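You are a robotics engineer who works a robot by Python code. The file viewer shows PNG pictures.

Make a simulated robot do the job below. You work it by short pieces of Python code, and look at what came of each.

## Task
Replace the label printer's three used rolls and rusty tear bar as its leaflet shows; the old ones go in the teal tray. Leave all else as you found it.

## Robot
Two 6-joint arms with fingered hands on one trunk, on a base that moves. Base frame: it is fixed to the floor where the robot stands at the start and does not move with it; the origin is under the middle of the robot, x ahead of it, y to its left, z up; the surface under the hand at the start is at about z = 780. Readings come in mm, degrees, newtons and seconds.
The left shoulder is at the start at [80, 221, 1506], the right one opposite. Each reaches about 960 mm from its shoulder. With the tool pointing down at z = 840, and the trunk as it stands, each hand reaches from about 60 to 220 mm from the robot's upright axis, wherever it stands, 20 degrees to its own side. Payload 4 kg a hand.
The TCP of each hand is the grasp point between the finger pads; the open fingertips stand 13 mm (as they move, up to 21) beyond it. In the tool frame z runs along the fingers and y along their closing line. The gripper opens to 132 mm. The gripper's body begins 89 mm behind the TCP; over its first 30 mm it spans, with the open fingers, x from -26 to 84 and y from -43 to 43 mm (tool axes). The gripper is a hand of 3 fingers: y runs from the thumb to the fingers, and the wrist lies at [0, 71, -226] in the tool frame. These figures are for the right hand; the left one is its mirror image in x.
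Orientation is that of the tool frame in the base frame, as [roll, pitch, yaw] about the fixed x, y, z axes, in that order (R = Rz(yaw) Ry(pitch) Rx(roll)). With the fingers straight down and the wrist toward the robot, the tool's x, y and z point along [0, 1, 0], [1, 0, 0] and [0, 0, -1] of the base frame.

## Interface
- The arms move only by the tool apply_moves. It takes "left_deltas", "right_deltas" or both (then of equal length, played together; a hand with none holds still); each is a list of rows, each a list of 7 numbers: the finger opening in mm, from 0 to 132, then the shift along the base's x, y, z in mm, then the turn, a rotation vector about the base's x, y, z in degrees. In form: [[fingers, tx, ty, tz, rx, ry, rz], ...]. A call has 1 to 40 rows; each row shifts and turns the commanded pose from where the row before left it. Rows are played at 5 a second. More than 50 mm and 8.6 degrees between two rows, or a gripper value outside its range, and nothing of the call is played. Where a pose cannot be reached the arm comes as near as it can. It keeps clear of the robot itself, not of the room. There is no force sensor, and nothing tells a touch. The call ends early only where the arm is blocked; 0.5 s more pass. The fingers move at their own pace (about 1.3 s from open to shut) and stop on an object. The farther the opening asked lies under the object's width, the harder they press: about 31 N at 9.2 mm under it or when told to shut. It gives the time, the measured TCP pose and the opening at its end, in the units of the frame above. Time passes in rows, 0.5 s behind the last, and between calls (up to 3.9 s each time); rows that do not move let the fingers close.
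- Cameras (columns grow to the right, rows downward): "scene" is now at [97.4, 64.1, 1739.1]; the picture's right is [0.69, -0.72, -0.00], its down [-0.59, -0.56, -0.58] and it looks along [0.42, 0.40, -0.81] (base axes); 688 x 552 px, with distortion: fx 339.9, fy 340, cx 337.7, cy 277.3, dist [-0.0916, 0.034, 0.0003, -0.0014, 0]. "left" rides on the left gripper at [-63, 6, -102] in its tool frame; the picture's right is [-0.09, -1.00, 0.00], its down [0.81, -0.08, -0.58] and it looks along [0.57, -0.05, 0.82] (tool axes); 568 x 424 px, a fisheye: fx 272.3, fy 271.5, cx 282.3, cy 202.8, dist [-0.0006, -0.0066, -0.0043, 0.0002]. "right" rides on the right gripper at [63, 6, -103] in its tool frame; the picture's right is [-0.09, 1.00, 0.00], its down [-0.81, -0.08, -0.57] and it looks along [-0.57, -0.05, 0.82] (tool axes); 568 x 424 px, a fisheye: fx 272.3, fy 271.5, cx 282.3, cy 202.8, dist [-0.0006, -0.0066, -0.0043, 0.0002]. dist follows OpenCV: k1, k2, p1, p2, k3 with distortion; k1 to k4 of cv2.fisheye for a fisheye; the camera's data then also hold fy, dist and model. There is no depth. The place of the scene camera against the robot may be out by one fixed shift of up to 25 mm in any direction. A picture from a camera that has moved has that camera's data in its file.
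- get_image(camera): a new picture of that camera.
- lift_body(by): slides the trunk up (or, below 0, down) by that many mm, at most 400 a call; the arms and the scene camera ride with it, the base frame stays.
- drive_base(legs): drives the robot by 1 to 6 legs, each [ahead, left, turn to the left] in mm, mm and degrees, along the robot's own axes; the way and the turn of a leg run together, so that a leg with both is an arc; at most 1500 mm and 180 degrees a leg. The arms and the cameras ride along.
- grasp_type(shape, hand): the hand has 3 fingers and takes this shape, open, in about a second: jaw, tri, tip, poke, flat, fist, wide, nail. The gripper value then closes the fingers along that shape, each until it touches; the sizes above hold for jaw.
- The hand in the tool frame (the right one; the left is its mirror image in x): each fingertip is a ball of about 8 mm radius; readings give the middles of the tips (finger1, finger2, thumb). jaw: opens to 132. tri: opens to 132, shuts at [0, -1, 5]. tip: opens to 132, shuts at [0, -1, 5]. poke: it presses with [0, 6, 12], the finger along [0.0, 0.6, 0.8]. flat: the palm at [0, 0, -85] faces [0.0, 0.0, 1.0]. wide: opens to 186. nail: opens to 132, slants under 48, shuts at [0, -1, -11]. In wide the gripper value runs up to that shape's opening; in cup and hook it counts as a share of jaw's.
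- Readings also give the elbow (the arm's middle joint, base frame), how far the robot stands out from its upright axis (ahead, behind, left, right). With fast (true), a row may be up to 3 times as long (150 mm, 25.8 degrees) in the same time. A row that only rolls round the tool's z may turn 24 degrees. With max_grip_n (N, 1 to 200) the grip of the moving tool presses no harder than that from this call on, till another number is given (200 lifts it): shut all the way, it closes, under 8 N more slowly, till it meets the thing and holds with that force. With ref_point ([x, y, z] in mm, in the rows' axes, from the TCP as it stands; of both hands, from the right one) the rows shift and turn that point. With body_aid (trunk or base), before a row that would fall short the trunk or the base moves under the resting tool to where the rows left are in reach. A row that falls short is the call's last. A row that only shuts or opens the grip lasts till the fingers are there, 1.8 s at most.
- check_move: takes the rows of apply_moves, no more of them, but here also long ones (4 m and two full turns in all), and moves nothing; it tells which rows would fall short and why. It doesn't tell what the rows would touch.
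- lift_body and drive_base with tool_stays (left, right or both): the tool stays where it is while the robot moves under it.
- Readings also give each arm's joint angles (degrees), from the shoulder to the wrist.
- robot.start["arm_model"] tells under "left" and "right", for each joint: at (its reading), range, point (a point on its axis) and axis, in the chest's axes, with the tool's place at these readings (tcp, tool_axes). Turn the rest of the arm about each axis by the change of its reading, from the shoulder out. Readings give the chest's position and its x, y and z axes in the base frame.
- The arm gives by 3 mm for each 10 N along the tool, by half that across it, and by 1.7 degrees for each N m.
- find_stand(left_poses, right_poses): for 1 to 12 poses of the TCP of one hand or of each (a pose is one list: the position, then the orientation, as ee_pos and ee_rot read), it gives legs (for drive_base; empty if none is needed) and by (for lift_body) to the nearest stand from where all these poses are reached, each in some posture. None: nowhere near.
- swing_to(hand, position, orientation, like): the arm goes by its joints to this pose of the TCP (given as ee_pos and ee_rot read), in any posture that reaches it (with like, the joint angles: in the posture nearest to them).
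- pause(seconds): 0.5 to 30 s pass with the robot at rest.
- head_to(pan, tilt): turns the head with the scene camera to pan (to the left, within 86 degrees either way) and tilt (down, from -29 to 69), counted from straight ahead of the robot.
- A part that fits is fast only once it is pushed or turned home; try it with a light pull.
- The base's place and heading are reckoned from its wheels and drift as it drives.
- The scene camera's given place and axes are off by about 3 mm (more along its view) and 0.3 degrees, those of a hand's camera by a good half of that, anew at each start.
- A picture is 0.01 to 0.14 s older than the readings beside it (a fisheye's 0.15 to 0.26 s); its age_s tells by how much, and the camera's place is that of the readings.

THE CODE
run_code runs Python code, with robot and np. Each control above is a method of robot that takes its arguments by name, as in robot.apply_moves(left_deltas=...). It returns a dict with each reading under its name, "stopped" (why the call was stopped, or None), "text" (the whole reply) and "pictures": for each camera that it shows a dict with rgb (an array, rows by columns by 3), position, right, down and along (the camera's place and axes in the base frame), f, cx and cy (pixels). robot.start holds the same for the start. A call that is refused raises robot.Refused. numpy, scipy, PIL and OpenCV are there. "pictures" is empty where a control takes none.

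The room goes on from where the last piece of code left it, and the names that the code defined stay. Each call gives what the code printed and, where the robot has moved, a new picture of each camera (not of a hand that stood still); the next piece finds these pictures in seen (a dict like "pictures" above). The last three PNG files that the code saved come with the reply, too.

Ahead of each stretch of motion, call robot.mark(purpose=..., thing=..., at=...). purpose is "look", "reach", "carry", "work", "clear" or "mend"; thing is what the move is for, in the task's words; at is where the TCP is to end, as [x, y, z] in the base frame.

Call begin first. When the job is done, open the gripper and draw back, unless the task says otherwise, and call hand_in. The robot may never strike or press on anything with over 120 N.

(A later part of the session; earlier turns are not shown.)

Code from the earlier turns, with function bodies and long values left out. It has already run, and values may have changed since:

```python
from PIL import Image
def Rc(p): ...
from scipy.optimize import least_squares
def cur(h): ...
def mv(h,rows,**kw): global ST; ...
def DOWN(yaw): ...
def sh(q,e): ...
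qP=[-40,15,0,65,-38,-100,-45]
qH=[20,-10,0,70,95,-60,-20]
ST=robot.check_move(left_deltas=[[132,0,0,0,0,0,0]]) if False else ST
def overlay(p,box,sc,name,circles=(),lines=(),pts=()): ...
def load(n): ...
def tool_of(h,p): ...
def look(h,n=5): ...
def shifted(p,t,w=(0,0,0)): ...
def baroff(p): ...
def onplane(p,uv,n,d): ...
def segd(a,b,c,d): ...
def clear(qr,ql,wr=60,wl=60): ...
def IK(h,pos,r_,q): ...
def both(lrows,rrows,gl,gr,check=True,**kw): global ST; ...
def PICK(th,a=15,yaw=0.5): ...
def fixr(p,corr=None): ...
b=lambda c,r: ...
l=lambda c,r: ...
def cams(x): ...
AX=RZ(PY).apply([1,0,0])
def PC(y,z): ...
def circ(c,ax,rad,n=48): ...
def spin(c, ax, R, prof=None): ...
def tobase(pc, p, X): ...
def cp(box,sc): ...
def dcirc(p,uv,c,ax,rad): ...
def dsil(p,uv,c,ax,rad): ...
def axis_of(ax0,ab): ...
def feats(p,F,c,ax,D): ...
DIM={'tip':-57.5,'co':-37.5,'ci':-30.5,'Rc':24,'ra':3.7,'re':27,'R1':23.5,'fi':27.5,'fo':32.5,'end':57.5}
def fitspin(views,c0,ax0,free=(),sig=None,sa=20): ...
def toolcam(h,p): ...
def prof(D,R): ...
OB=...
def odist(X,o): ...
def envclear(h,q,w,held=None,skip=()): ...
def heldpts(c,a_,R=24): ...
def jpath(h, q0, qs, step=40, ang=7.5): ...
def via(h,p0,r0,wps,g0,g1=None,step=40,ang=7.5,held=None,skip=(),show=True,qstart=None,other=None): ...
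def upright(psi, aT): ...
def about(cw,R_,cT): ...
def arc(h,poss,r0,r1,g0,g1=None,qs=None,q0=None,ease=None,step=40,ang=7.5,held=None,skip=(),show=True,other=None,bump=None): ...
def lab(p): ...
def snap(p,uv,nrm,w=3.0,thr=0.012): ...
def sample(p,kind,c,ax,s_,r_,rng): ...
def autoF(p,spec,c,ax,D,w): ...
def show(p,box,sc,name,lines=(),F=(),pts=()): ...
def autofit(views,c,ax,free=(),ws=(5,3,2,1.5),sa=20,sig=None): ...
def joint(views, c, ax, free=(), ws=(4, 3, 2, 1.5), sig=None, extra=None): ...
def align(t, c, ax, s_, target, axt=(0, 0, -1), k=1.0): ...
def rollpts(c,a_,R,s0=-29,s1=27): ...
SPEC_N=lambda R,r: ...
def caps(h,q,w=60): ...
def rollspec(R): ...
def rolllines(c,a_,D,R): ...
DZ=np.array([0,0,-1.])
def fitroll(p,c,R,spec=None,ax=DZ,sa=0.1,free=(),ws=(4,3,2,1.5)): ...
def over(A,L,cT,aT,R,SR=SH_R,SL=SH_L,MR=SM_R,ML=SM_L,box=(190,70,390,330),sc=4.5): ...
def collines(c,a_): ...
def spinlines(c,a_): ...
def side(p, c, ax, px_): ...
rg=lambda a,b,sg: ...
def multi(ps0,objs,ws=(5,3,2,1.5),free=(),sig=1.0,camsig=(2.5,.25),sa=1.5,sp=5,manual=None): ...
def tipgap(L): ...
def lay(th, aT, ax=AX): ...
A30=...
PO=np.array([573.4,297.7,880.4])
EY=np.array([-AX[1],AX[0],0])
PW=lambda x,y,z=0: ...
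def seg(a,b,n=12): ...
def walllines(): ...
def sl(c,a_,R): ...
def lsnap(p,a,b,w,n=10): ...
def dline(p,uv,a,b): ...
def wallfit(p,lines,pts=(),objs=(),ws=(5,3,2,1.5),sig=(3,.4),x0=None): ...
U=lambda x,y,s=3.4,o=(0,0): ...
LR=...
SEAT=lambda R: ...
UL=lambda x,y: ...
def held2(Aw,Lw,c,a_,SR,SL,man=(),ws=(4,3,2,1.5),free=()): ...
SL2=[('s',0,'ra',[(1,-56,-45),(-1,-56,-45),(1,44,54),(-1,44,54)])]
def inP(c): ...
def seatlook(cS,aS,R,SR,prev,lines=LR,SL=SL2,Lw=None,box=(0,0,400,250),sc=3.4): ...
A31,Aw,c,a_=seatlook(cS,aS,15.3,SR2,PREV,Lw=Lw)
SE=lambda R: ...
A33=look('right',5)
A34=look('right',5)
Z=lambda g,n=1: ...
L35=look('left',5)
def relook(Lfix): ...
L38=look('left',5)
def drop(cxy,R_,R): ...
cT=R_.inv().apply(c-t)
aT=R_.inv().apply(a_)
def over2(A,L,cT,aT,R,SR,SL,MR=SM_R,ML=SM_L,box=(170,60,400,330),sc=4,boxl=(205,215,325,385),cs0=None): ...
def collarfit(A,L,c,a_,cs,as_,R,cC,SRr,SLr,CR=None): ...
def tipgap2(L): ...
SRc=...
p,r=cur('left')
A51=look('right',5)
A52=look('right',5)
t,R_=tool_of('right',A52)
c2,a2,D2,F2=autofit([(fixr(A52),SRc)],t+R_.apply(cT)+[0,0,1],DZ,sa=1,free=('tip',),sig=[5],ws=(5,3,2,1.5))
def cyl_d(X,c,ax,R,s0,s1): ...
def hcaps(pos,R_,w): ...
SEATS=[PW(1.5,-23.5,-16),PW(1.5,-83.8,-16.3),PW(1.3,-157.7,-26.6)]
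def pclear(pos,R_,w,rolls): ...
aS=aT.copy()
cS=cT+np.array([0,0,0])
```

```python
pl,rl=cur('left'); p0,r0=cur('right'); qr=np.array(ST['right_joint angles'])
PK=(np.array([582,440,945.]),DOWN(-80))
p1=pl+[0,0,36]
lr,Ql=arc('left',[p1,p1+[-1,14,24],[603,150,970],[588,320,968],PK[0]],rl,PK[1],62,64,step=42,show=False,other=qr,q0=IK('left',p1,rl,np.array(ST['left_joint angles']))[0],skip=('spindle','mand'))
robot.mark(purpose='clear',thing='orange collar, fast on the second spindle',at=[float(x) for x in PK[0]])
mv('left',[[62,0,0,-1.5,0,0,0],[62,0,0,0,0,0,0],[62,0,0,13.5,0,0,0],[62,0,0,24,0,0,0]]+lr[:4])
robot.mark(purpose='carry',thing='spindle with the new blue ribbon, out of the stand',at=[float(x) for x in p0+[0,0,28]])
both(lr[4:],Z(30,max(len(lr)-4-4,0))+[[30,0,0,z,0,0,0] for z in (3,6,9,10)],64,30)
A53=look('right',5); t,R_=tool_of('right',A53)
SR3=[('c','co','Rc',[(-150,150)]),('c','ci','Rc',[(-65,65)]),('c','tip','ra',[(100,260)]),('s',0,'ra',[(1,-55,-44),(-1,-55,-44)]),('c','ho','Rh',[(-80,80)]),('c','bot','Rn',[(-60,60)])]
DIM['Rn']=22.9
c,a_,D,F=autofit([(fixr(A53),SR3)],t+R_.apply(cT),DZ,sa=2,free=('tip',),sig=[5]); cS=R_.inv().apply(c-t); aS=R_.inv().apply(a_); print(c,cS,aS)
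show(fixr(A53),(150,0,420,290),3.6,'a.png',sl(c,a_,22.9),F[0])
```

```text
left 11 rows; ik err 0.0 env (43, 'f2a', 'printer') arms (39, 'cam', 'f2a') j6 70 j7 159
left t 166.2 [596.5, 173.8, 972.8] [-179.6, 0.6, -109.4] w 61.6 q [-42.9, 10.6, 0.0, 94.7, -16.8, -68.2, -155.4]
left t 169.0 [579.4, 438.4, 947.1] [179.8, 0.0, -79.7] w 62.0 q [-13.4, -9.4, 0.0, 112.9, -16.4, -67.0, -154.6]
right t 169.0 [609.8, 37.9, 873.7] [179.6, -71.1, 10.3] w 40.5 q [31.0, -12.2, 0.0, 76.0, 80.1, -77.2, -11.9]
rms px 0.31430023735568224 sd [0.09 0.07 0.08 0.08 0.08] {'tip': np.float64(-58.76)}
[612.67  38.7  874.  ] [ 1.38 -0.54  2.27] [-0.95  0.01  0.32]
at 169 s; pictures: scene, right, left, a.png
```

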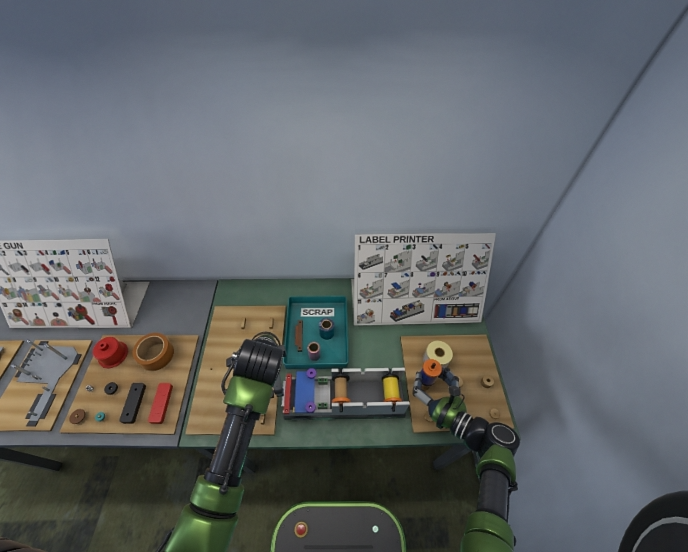

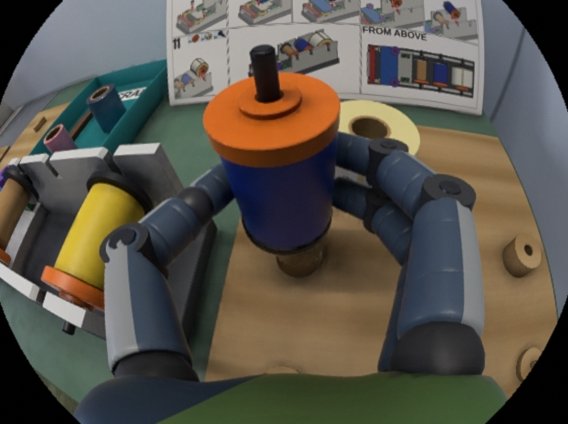

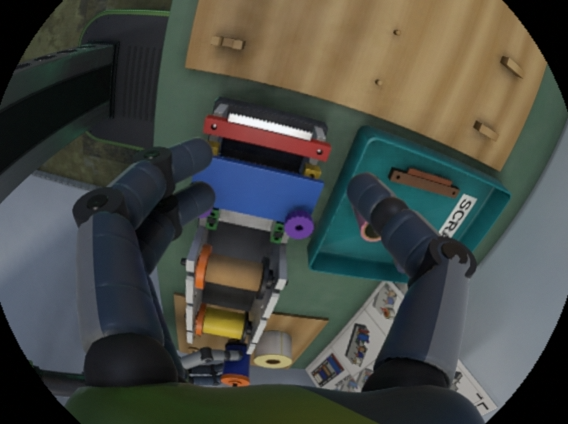

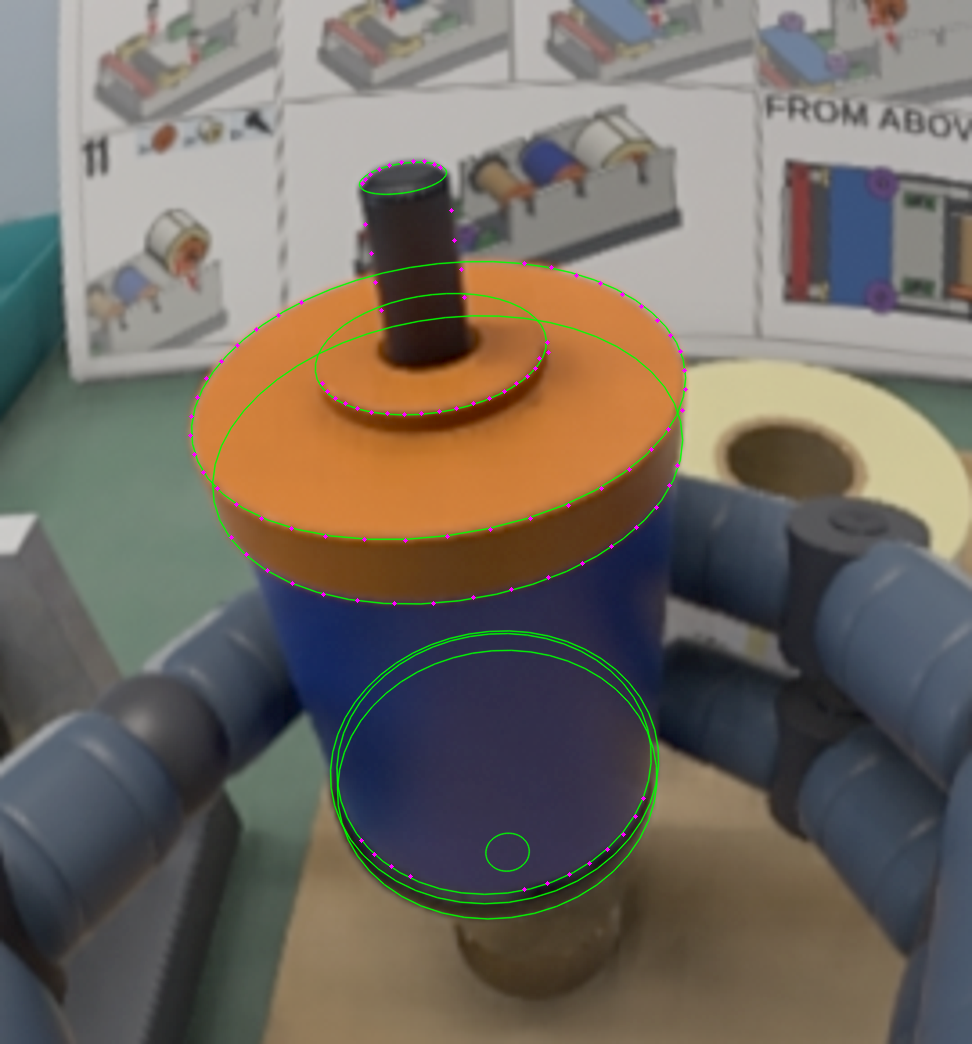

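```python
for k in ('spindle','mand','flange'): OB.pop(k,None)
OFF=np.array([1.7,1.0,-0.5]); p0,r0=cur('right'); ql=np.array(ST['left_joint angles'])
R2=lay(9,aS); tg=about(SEATS[1]+OFF+[0,0,46],R2,cS); hp=heldpts(cS,aS,22.9)
rr,Qr=arc('right',[p0,p0+[-1,6,36],[606,62,941],[596,130,953],[583,192,941],tg],r0,R2,30,qs=(qH,qP),bump=[0,0,0,0,0,10,0],held=hp,other=ql,ease=([0,0.14,0.85,1],[0,0.0,0.97,1]),show=True)
print(robot.check_move(right_deltas=rr)['text'][:40])
```

```text
[609.  45. 912.] [30, -16, 0, 86, 79, -77, -5] (22, 'thm', 'printer') (300, 'upper', 'upper')
[607.  53. 931.] [29, -17, 0, 92, 73, -80, -4] (24, 'held', 'printer') (299, 'upper', 'upper')
[607.  58. 938.] [28, -16, 0, 95, 68, -83, -5] (24, 'held', 'printer') (300, 'upper', 'upper')
[606.  63. 942.] [28, -16, 0, 96, 63, -86, -8] (23, 'held', 'printer') (302, 'thm', 'f2m')
[605.  68. 944.] [27, -15, 0, 98, 58, -88, -10] (22, 'held', 'printer') (301, 'thm', 'f2m')
[604.  74. 945.] [25, -14, 0, 99, 53, -90, -14] (22, 'held', 'printer') (299, 'cam', 'wrist')
[604.  79. 947.] [24, -14, 0, 100, 49, -92, -17] (21, 'held', 'printer') (293, 'cam', 'wrist')
[603.  84. 948.] [22, -13, 0, 101, 45, -93, -20] (20, 'held', 'printer') (287, 'cam', 'wrist')
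[602.  90. 949.] [21, -12, 0, 102, 40, -95, -24] (20, 'held', 'printer') (282, 'cam', 'wrist')
[601.  96. 950.] [19, -12, 0, 103, 36, -96, -28] (21, 'held', 'printer') (278, 'cam', 'wrist')
[600. 101. 951.] [17, -11, 0, 104, 32, -97, -31] (22, 'held', 'printer') (274, 'cam', 'wrist')
[600. 107. 952.] [15, -10, 0, 105, 27, -98, -35] (23, 'held', 'printer') (270, 'cam', 'wrist')
[599. 112. 952.] [12, -10, 0, 106, 23, -98, -39] (25, 'held', 'printer') (267, 'cam', 'wrist')
[598. 118. 953.] [10, -9, 0, 107, 18, -99, -42] (26, 'held', 'printer') (263, 'cam', 'wrist')
[597. 123. 953.] [7, -8, 0, 108, 13, -100, -46] (28, 'held', 'printer') (260, 'cam', 'wrist')
[596. 129. 953.] [4, -8, 0, 109, 8, -100, -49] (29, 'held', 'printer') (254, 'f1a', 'f2b')
[595. 135. 953.] [1, -7, 0, 109, 3, -100, -52] (30, 'held', 'printer') (244, 'f1a', 'f2m')
[594. 141. 953.] [-2, -7, 0, 110, -2, -101, -55] (31, 'held', 'printer') (231, 'wrist', 'wrist')
[593. 148. 952.] [-6, -6, 0, 110, -8, -101, -57] (31, 'held', 'printer') (208, 'wrist', 'wrist')
[591. 155. 951.] [-11, -6, 0, 110, -13, -101, -59] (31, 'held', 'printer') (183, 'wrist', 'wrist')
[589. 164. 949.] [-15, -5, 0, 110, -19, -101, -60] (31, 'held', 'printer') (155, 'wrist', 'wrist')
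[587. 175. 947.] [-20, -5, 0, 109, -26, -101, -61] (30, 'held', 'printer') (123, 'wrist', 'wrist')
[583. 191. 942.] [-27, -4, 0, 106, -32, -102, -60] (25, 'held', 'printer') (86, 'wrist', 'wrist')
[578. 215. 912.] [-32, -3, 0, 100, -35, -100, -55] (0, 'held', 'printer') (54, 'wrist', 'wrist')
right 24 rows; ik err 0.0 env (0, 'held', 'printer') arms (54, 'wrist', 'wrist') j6 102 j7 61
every row is in reach
right fingertips a
at 169 s; pictures: scene
```

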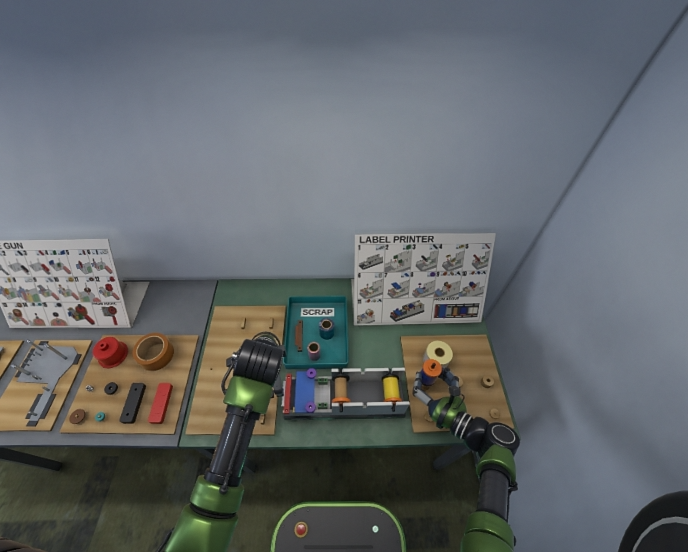

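```python
def soft(rr,f=0.65): l=rr[-1]; return rr[:-1]+[[l[0]]+[x*f for x in l[1:]],[l[0]]+[x*(1-f) for x in l[1:]]]
robot.mark(purpose='carry',thing='spindle with the new blue ribbon, to the second slot',at=[float(x) for x in tg])
mv('right',soft(rr)+Z(30))
A54=look('right',5); L54=look('left',5); t,R_=tool_of('right',A54); Ac=fixr(A54)
c,a_,D,F=autofit([(Ac,SR3)],t+R_.apply(cS),R_.apply(aS),sa=4); print(t,c,a_,R_.inv().apply(c-t),R_.inv().apply(a_))
show(shifted(Ac,-OFF),(30,0,530,260),2.8,'a.png',walllines()+sl(c-OFF,a_,22.9))
show(L54,(160,230,310,370),7,'b.png',walllines()+[circ(c-OFF+a_*s_,a_,3.7) for s_ in (-58.8,56.2)])
```

```text
right t 174.5 [579.7, 213.0, 912.1] [170.2, 18.2, 176.9] w 40.5 q [-31.9, -3.2, 0.0, 100.5, -35.1, -99.7, -55.6]
rms px 0.3826961231988013 sd [0.06 0.06 0.07 0.07 0.08] {}
[580.01 213.45 913.03] [579.18 213.68 909.96] [1.   0.   0.01] [ 1.76 -0.26  2.65] [-0.95  0.    0.31]
at 174 s; pictures: scene, right, a.png, b.png
```

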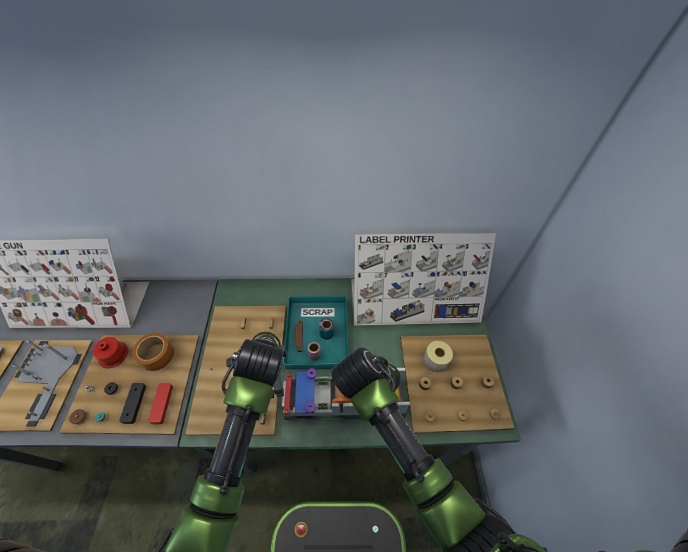

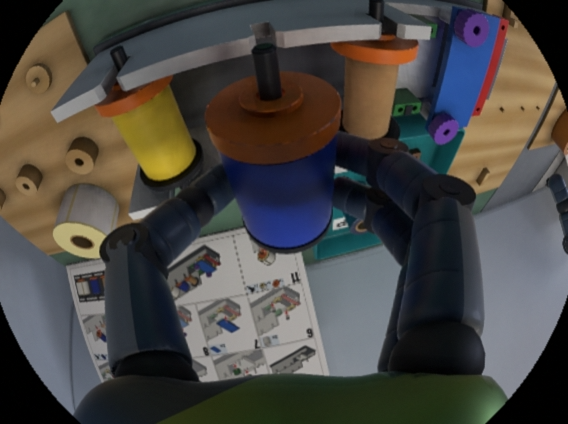

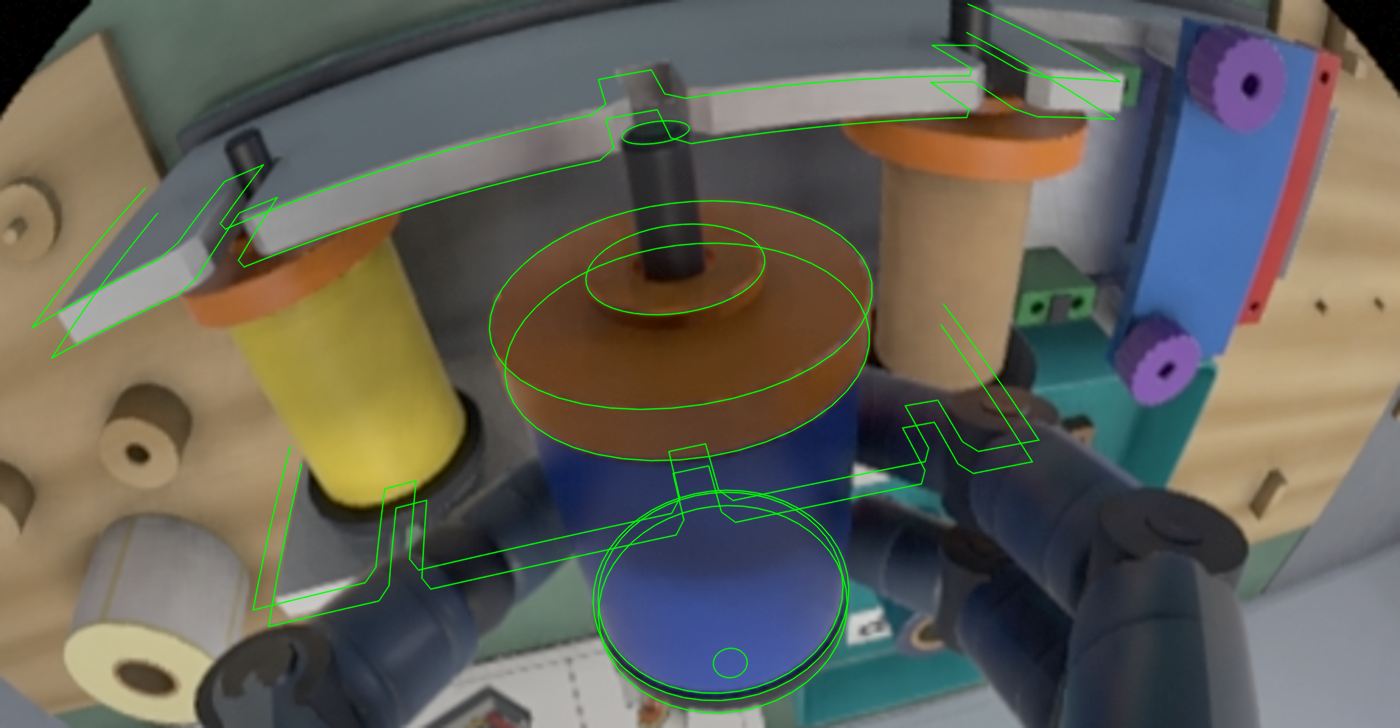

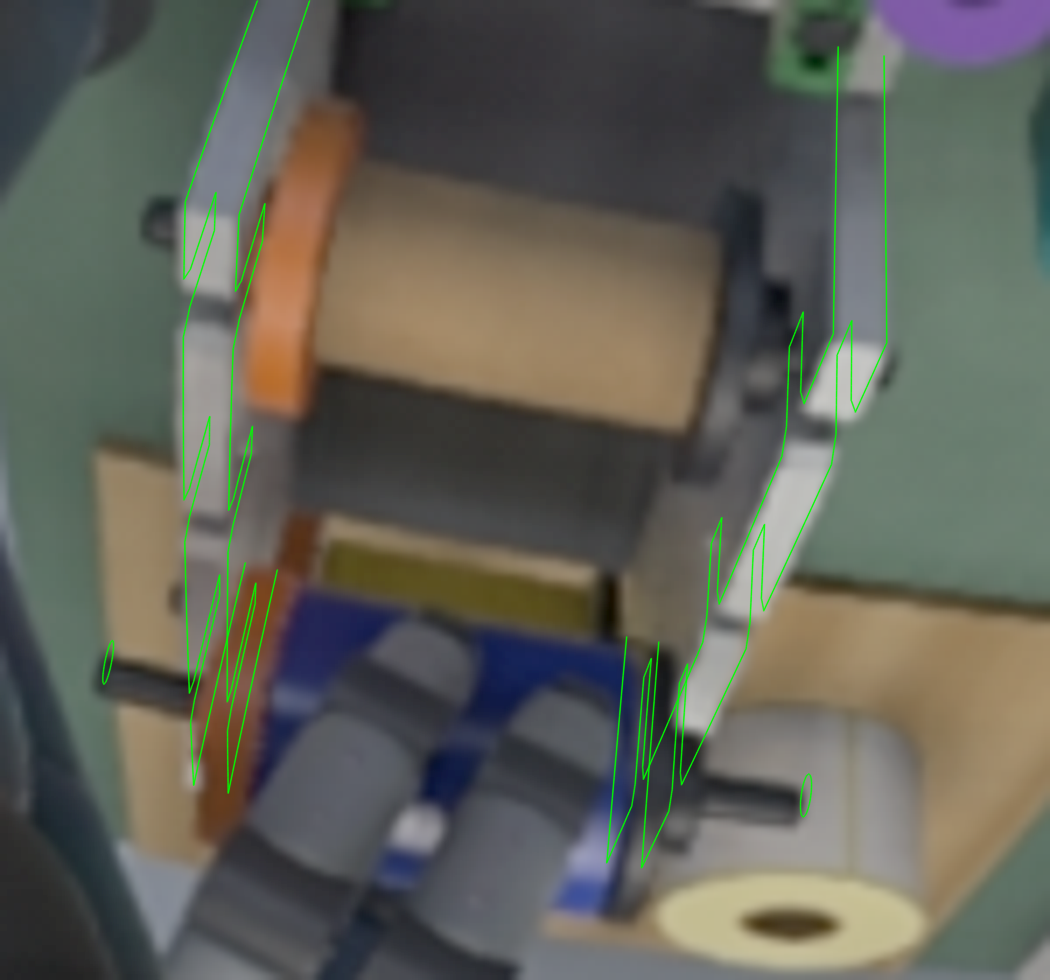

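```python
U2=lambda x,y: U(x,y,2.8,(30,0))
ptsR=[(PW(-49.4,0),U2(1120,77)),(PW(-41.7,0),U2(1120,108)),(PW(-49.4,-198),U2(57,314)),(PW(-41.7,-198),U2(74,341)),(PW(41.7,-198),U2(276,598)),(PW(49.4,-198),U2(290,615))]
LR2=LR[:8]+[(PW(x,-178),PW(x,-195)) for x in (49.4,41.7)]+[(PW(-49.4,-198,-5),PW(-49.4,-198,-50))]
Aw,Fw=wallfit(shifted(Ac,-OFF),LR2,ptsR)
UL=lambda x,y: U(x,y,7,(160,230))
LL2=[(PW(x,0,-5),PW(x,0,-45)) for x in (-49.4,-41.7,41.7,49.4)]+[(PW(x,-32),PW(x,-74)) for x in (-49.4,-41.7,41.7,49.4)]+[(PW(x,-94),PW(x,-120)) for x in (41.7,49.4)]+[(PW(43,0),PW(48,0)),(PW(-48,0),PW(-43,0))]
Lw,Fl=wallfit(L54,LL2,sig=(1.5,.2),ws=(3,2,1.5))
c0=Aw['position']+Rc(Aw)@(Rc(Ac).T@(c-Ac['position']))
c1,a1,D,F=autofit([(Aw,SR3)],c0,a_,sa=5); print('right only',inP(c1),np.degrees(a1[1:]))
c2,a2,D,F=autofit([(Aw,SR3),(Lw,SL2)],c1,a1,sa=5); print('both',inP(c2),np.degrees(a2[1:]))
show(Aw,(30,0,530,260),2.8,'a.png',walllines()+sl(c2,a2,22.9),Fw)
show(Lw,(160,230,310,370),7,'b.png',walllines()+[circ(c2+a2*s_,a2,3.7) for s_ in (-58.8,56.2)],Fl+F[1])
show(Aw,(220,0,320,80),10,'c.png',walllines())
```

```text
cam [-0.33 -4.95  3.6   0.31  0.05 -0.37] sd [0.26 0.88 0.2  0.22 0.12 0.08] lines [0.23, 0.25, 0.33, 0.3, -0.24, -0.38, -0.33, -0.25, -0.01, 0.01, -0.05] pts [[2.1, -0.8], [0.1, 1.0], [-0.3, -0.2], [0.6, 1.1], [-1.1, 0.1], [-0.7, 0.1]]
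cam [ 0.1  -0.57 -1.33  0.06 -0.03 -0.02] sd [0.61 0.47 0.63 0.15 0.12 0.09] lines [-0.05, 0.02, 0.11, -0.13, 0.13, -0.18, 0.15, -0.24, 0.25, -0.12, 0.03, -0.02] pts []
rms px 0.3990887262536874 sd [0.06 0.06 0.07 0.07 0.08] {}
right only [  2.8  -90.14  33.62] [-0.17  0.29]
rms px 0.41626060953408095 sd [0.06 0.06 0.07 0.07 0.08] {}
both [  2.8  -90.13  33.62] [-0.17  0.29]
at 174 s; pictures: a.png, b.png, c.png
```

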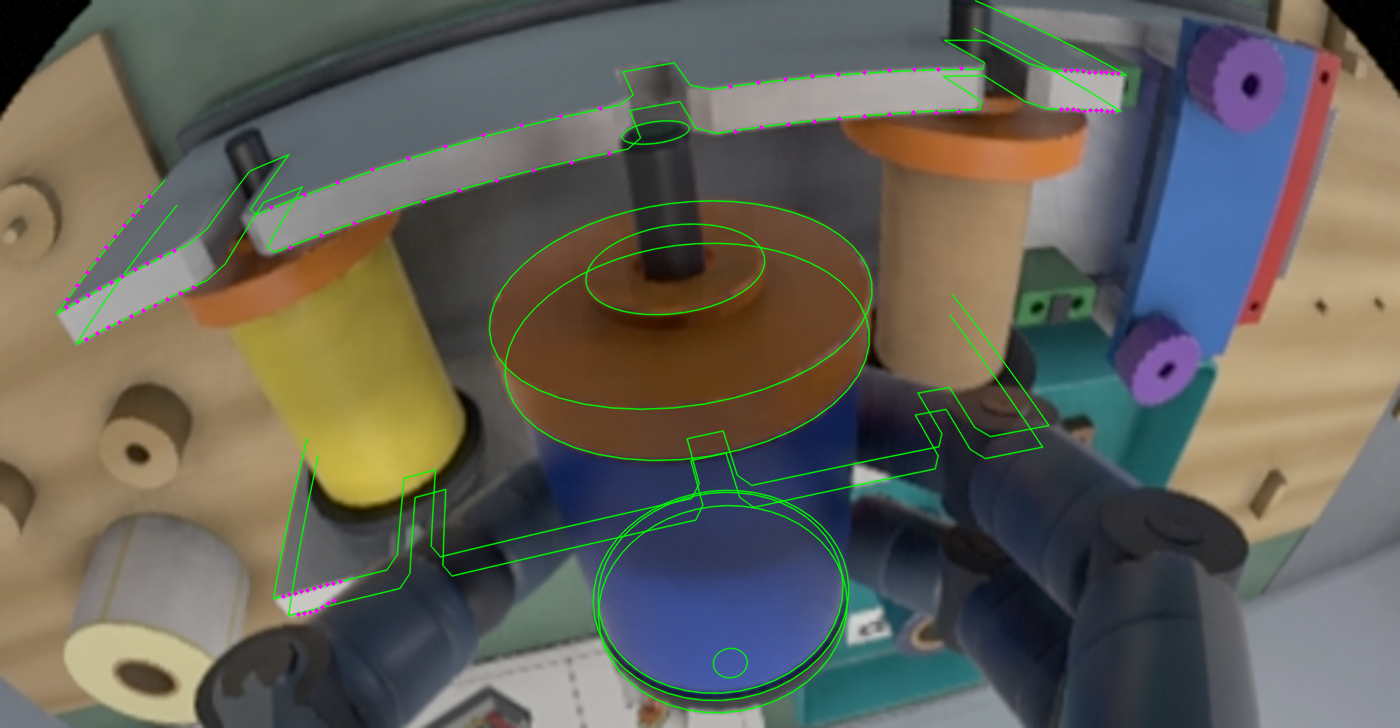

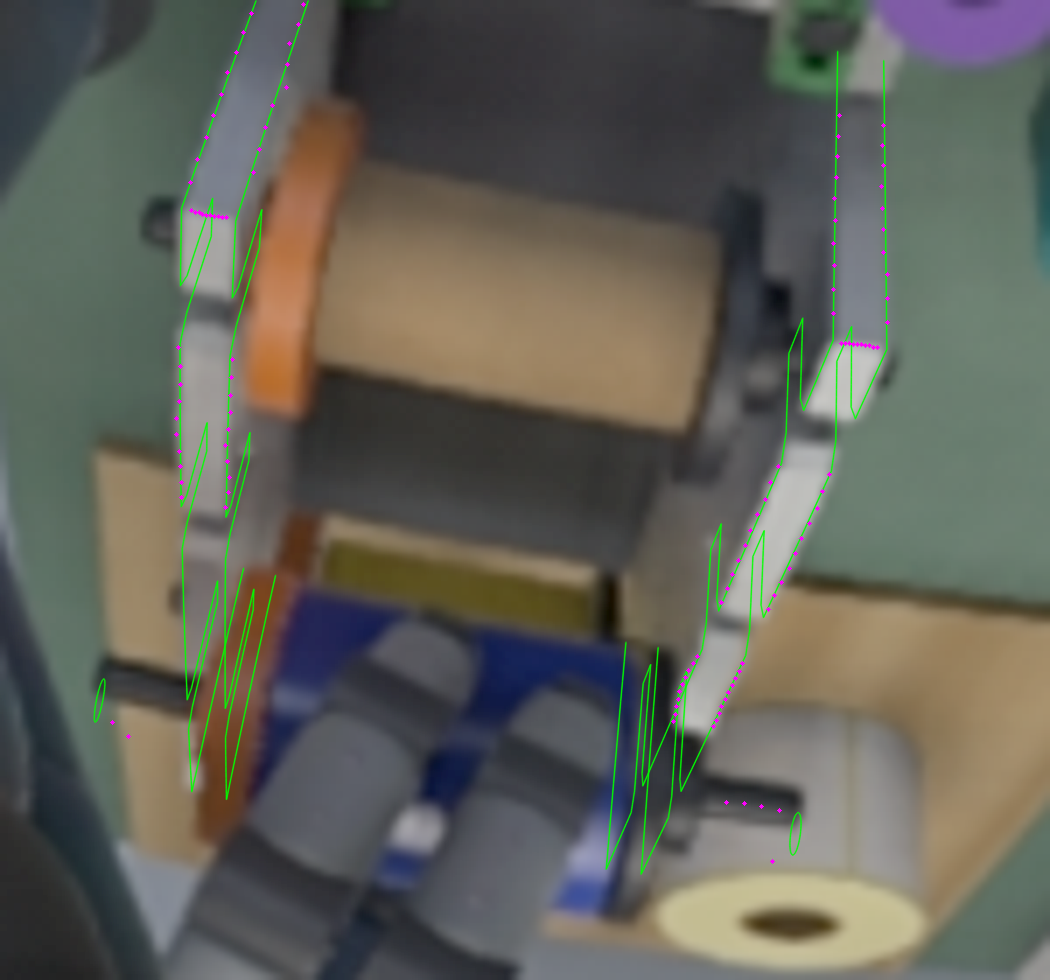

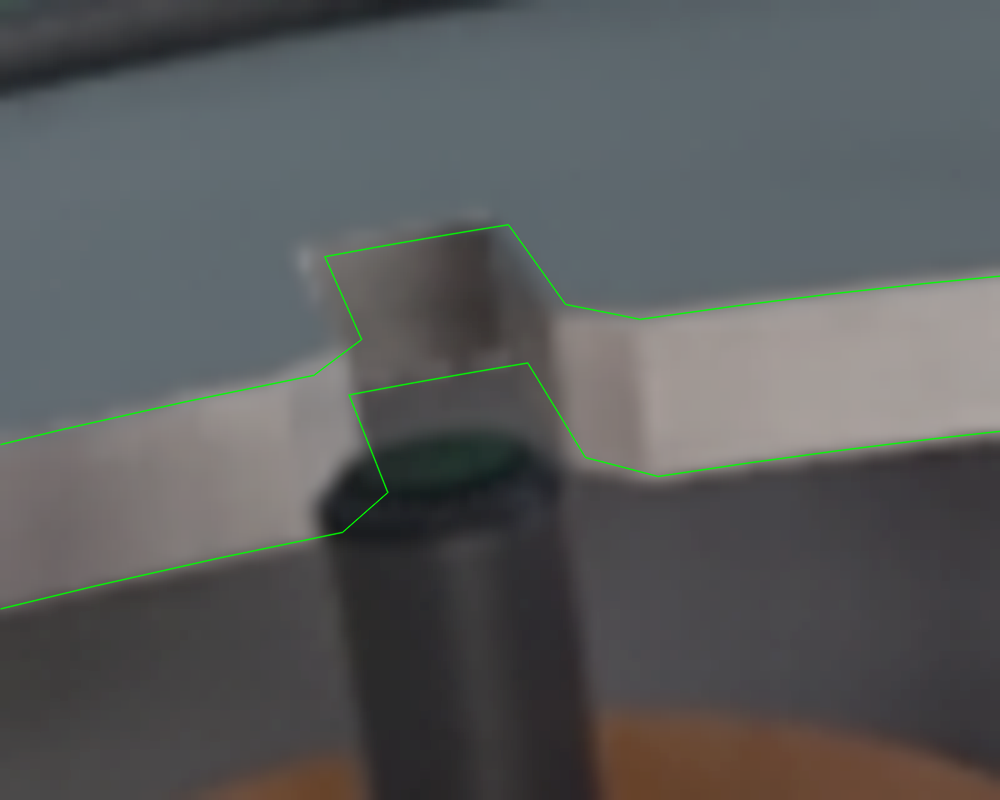

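```python
for nm,P_ in (('a.png',A54),('b.png',A33),('c.png',A34)):
    ims=[overlay(P_,b_,6,None) for b_ in ((30,60,140,190),(360,0,470,130))]
    Image.fromarray(np.hstack(ims)).save(nm)
```

```text
at 174 s; pictures: a.png, b.png, c.png
```

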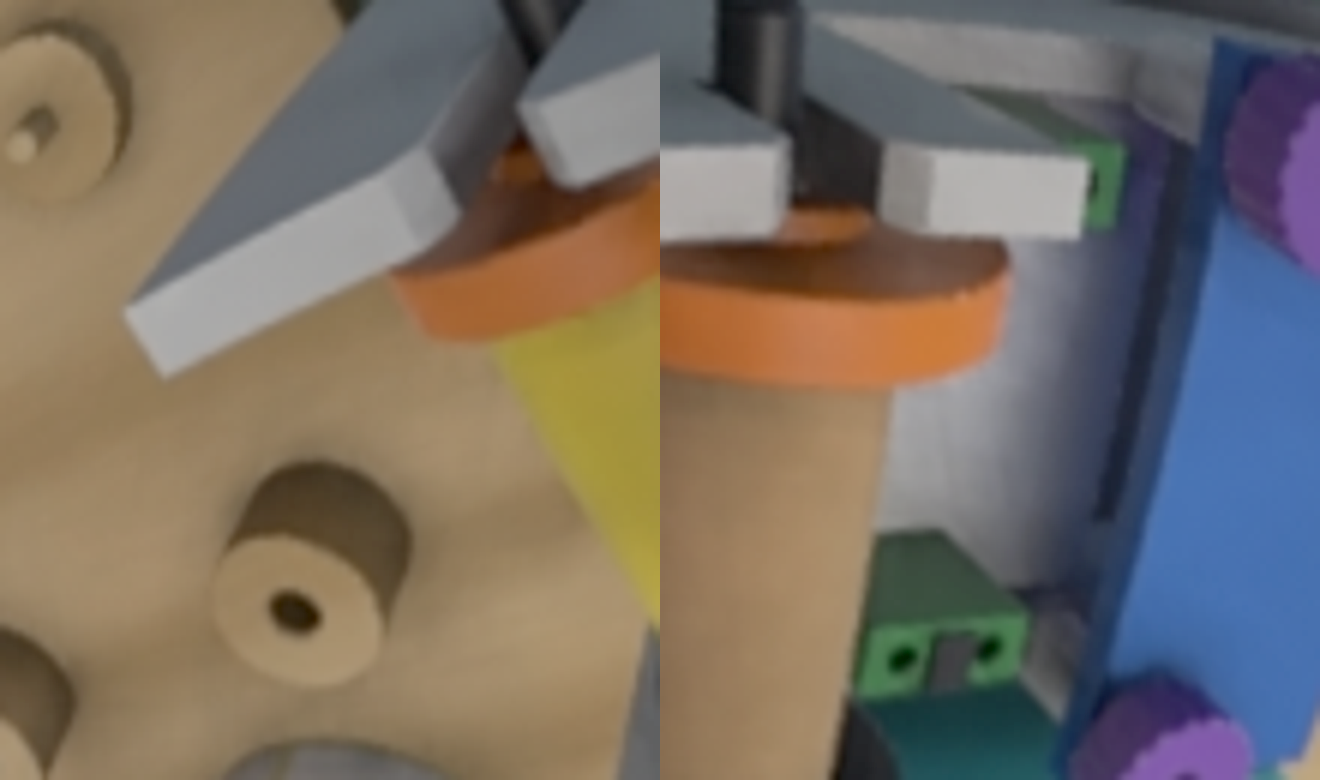

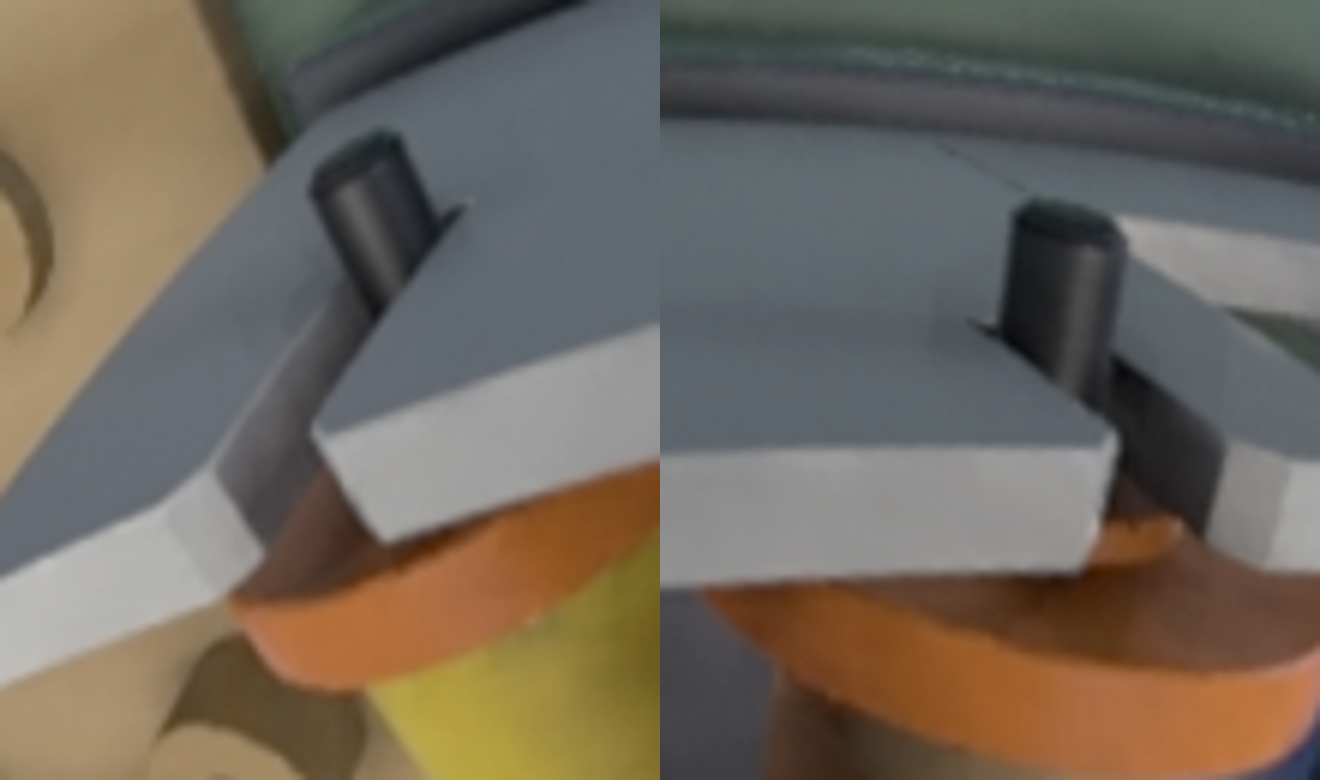

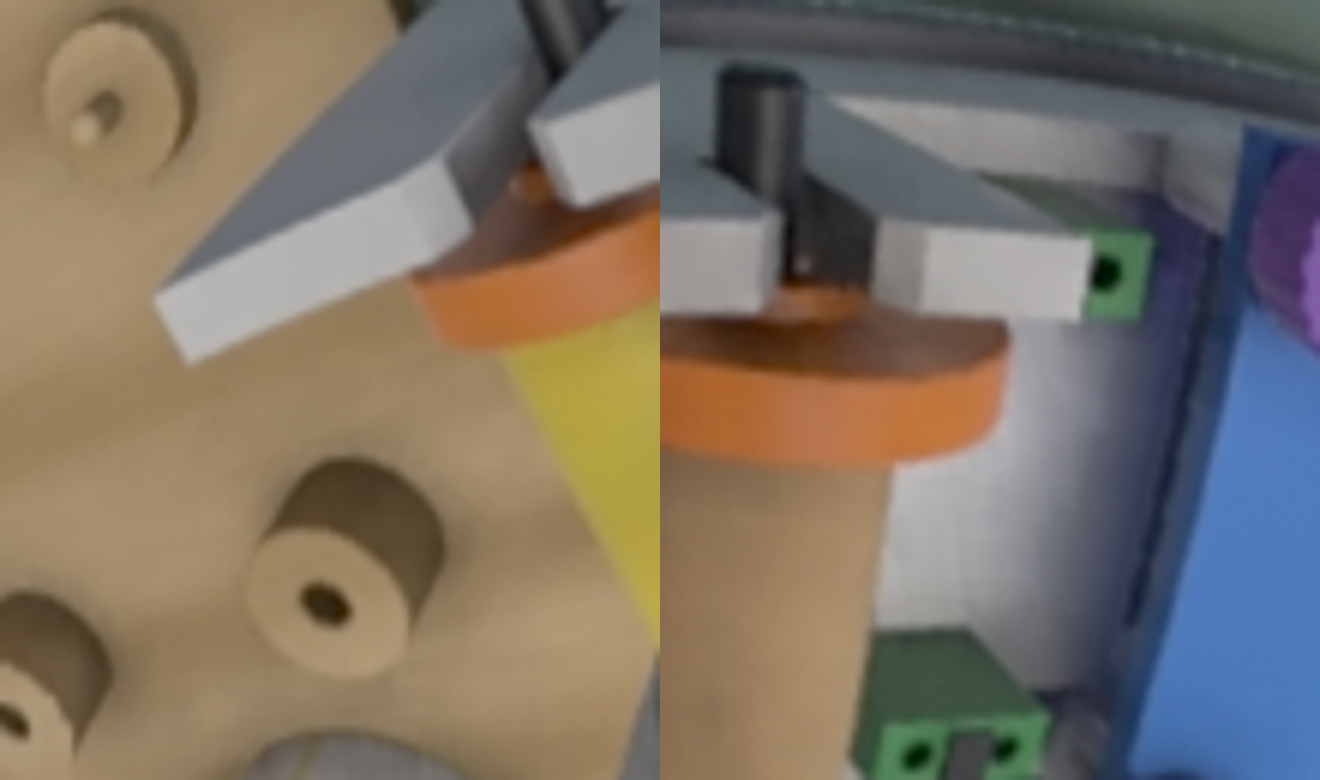

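```python
G0=dict(xo=49.4,xi=41.7,L=198.,s1x=1.5,s1y=-23.5,s1z=-16.,s2x=1.5,s2y=-83.8,s2z=-16.3,s3x=1.3,s3y=-157.7,s3z=-26.6)
def Ledge(G,code):
    k=code[0]
    X=lambda n: {'no':-G['xo'],'ni':-G['xi'],'fi':G['xi'],'fo':G['xo']}[n]
    Y=lambda y: -G['L']+(y+198) if y<=-165 else y
    if k=='t': return PW(X(code[1]),Y(code[2])),PW(X(code[1]),Y(code[3]))
    if k=='v': return PW(X(code[1]),Y(code[2]),-4),PW(X(code[1]),Y(code[2]),-code[3])
    if k=='x': a,b=(X('no'),X('ni')) if code[1]=='n' else (X('fi'),X('fo')); return PW(a+1.5,Y(code[2])),PW(b-1.5,Y(code[2]))
NEAR=lambda segs: [('t',n,a,b) for n in ('no','ni') for a,b in segs]
FAR=lambda segs: [('t',n,a,b) for n in ('fo','fi') for a,b in segs]
S_ALL=((-2,-14),(-35,-74),(-94,-148),(-168,-195))
SPc=lambda R: [('c','ci','Rc',[(-40,40)]),('c','tip','ra',[(100,260)]),('s',0,'ra',[(1,-56,-53),(-1,-56,-53)]),('s',0,R,[(1,-10,5),(-1,-10,5)])]
ax_only=[('c','tip','ra',[(100,260)]),('s',0,'ra',[(1,-56,-53),(-1,-56,-53)]),('c','ci','Rc',[(-40,20)])]
VIEWS=[('A30',fixr(A30),(-1.5,-1.3,0.1),NEAR(S_ALL)+FAR(((-100,-148),(-168,-195)))+[('v','no',0,50),('x','n',0),('x','n',-198),('x','f',-198),('v','no',-198,50)],{2:SPc(17.5),3:SPc(19.5)}),
('A31',fixr(A31),(-1.3,-.7,-1.9),NEAR(S_ALL)+FAR(((-115,-148),(-168,-195)))+[('v','no',0,50),('x','n',0),('x','f',-198)],{2:SPc(17.5),3:SPc(19.5)}),
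('A33',fixr(A33),(-2.4,-.6,1.6),NEAR(S_ALL)+[('x','n',0),('x','n',-198),('v','no',-198,50)],{1:ax_only,2:SPc(17.5),3:ax_only}),
('A34',fixr(A34),(-2,-1,1),NEAR(S_ALL)+FAR(((-178,-195),))+[('x','n',0),('x','n',-198),('x','f',-198),('v','no',-198,50),('v','no',0,25)],{1:SPc(15.3),3:SPc(19.5)}),
('A54',fixr(A54),(-2,-5,3.5),NEAR(S_ALL)+FAR(((-182,-195),))+[('x','n',0),('x','n',-198),('x','f',-198),('v','no',-198,50),('v','no',0,25)],{1:SPc(15.3)[2:]+SPc(15.3)[:1],3:SPc(19.5)}),
('L54',L54,(0,-.5,-1.3),[('v',n,0,45) for n in ('no','ni','fi','fo')]+NEAR(((-32,-74),))+FAR(((-32,-74),(-94,-120)))+[('x','n',0),('x','f',0)],{}),
('L35',L35,(0,0,0),FAR(((-32,-74),(-94,-120),(-170,-195)))+NEAR(((-32,-74),))+[('x','f',-198),('v','fo',-198,60)],{}),
('L38',L38,(0,0,0),FAR(((-170,-195),))+NEAR(((-170,-195),))+[('x','f',-198),('x','n',-198),('v','fo',-198,60)],{}),
]
GK=list(G0); GS=np.array([1,1,4]+[2,3,2]*3)
def bundle(VIEWS,x=None,ws=(5,3,2,1.5)):
    nv=len(VIEWS)
    if x is None: x=np.r_[np.zeros(len(GK)),np.concatenate([np.r_[v[2],0,0,0] for v in VIEWS])]
    def un(x):
        G={k:G0[k]+d for k,d in zip(GK,x)}; n=len(GK); return G,[shifted(v[1],x[n+6*i:n+6*i+3],x[n+6*i+3:n+6*i+6]) for i,v in enumerate(VIEWS)]
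    sc=lambda G,k: PW(G['s%dx'%k],G['s%dy'%k],G['s%dz'%k])
    for v in VIEWS: lab(v[1])
    for w in ws:
        G,ps=un(x); E=[[lsnap(p,*Ledge(G,c_),w,4 if c_[0]=='x' else 7) for c_ in v[3]] for p,v in zip(ps,VIEWS)]; Fs=[{k:autoF(p,s_,sc(G,k),AX,DIM,w) for k,s_ in v[4].items()} for p,v in zip(ps,VIEWS)]
        def res(x):
            G,ps=un(x); out=[]; n=len(GK); cx=x[n:].reshape(-1,6); isr=np.array([v[0][0]=='A' for v in VIEWS])
            for p,v,e,F in zip(ps,VIEWS,E,Fs):
                out+=[dline(p,uv,*Ledge(G,c_))/0.5 for uv,c_ in zip(e,v[3])]+[feats(p,f,sc(G,k),AX,DIM)/0.7 for k,f in F.items() if f]
            m=cx[isr,:3].mean(0); pr=np.r_[x[:n]/GS,((cx[isr,:3]-m)/1.3).ravel(),m/3,(cx[~isr,:3]/1.3).ravel(),(cx[:,3:]/.3).ravel()]
            return np.concatenate(out+[pr*np.sqrt(1+pr**2/4)])
        o=least_squares(res,x,loss='soft_l1',max_nfev=12); x=o.x
    G,ps=un(x); print({k:round(float(v),2) for k,v in G.items()})
    for i,(p,v,e,F) in enumerate(zip(ps,VIEWS,E,Fs)):
        r_=np.concatenate([dline(p,uv,*Ledge(G,c_)) for uv,c_ in zip(e,v[3])]); print(v[0],x[len(GK)+6*i:len(GK)+6*i+6],'rms %.2f'%np.sqrt(np.mean(r_**2)),{k:round(float(np.sqrt(np.mean(feats(p,f,sc(G,k),AX,DIM)**2))),2) for k,f in F.items() if f})
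    return G,ps,x,E,Fs
import time; t0=time.time()
G,psb,xb,E,Fs=bundle(VIEWS); print(time.time()-t0)
```

```text
{'xo': 49.67, 'xi': 41.63, 'L': 197.19, 's1x': -0.26, 's1y': -24.73, 's1z': -16.57, 's2x': 1.2, 's2y': -85.01, 's2z': -17.17, 's3x': 0.96, 's3y': -158.9, 's3z': -26.72}
A30 [-2.4  -2.13 -0.09 -0.01 -0.18 -0.16] rms 0.18 {2: 0.35, 3: 0.32}
A31 [-2.02 -1.83 -0.67  0.11 -0.08 -0.14] rms 0.30 {2: 0.36, 3: 0.34}
A33 [-3.59 -1.6   1.02 -0.06 -0.06 -0.13] rms 0.14 {1: 0.35, 2: 0.35, 3: 0.38}
A34 [-3.2  -2.8  -3.55 -0.05  0.03 -0.11] rms 0.24 {1: 0.43, 3: 0.3}
A54 [-2.1  -4.57  3.77  0.09  0.02 -0.44] rms 0.20 {1: 0.44, 3: 0.29}
L54 [-0.09 -0.13 -0.68  0.12 -0.05  0.01] rms 0.23 {}
L35 [-0.95 -0.63  0.09 -0.18 -0.13  0.15] rms 0.25 {}
L38 [ 0.01  3.18 -2.04 -0.26 -0.05 -0.18] rms 0.46 {}
99.09243559837341
at 174 s; pictures: none, as the robot has not moved
```

```python
def setG(G):
    global SEATS
    SEATS=[PW(G['s%dx'%k],G['s%dy'%k],G['s%dz'%k]) for k in (1,2,3)]
setG(G)
def camfit(p,edges,objs,x0=(0,0,0,0,0,0),sig=(2,.3),ws=(5,3,2,1.5)):
    return wallfit(p,[Ledge(G,e) for e in edges],objs=[(SEATS[k-1],AX,s_) for k,s_ in objs.items()],ws=ws,sig=sig,x0=None) if x0 is None else wallfit(shifted(p,x0[:3],x0[3:]),[Ledge(G,e) for e in edges],objs=[(SEATS[k-1],AX,s_) for k,s_ in objs.items()],ws=ws,sig=sig)
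A55=look('right',5); L55=look('left',5); print(np.abs(A55['rgb'].astype(int)-A54['rgb']).mean(), A55['position']-A54['position'])
t,R_=tool_of('right',A55); Ac=fixr(A55)
v=VIEWS[4]; Aw,Fw=camfit(Ac,v[3],v[4],(-2.5,-2.5,1,0,0,-.15),ws=(8,5,3,2,1.5))
Lw,Fl=camfit(L55,VIEWS[5][3],{},sig=(1.5,.2),ws=(3,2,1.5))
c0=Aw['position']+Rc(Aw)@(Rc(Ac).T@(t+R_.apply(cS)-Ac['position']))
c1,a1,D,F=autofit([(Aw,SR3)],c0,R_.apply(aS),sa=5); print('right only',inP(c1),np.degrees(a1[1:]))
c2,a2,D,F=autofit([(Aw,SR3),(Lw,SL2)],c1,a1,sa=5); print('both',inP(c2),np.degrees(a2[1:]))
show(Aw,(30,0,530,260),2.8,'a.png',walllines()+sl(c2,a2,22.9),Fw)
show(Lw,(160,230,310,370),7,'b.png',walllines()+[circ(c2+a2*s_,a2,3.7) for s_ in (-58.8,56.2)],Fl+F[1])
```

```text
5.787100551421738 [0. 0. 0.]
cam [ 0.48 -2.13  2.84  0.1   0.07 -0.28] sd [0.16 0.43 0.1  0.12 0.08 0.04] lines [-0.03, -0.04, 0.02, 0.0, 0.1, -0.04, 0.04, 0.03, 0.12, 0.02, -0.04, -0.01, 0.06, 0.11, 0.05] pts []
cam [-0.09 -0.05 -0.97  0.05 -0.03  0.01] sd [0.61 0.45 0.63 0.15 0.12 0.09] lines [0.06, -0.15, 0.21, -0.23, 0.02, -0.03, -0.1, -0.05, 0.03, 0.14, -0.01, 0.02] pts []
rms px 0.38528834263480216 sd [0.06 0.06 0.07 0.07 0.08] {}
right only [  2.78 -89.22  33.31] [-0.23  0.23]
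rms px 0.3931287292009388 sd [0.06 0.06 0.07 0.07 0.08] {}
both [  2.8  -89.24  33.32] [-0.26  0.28]
at 174 s; pictures: a.png, b.png
```

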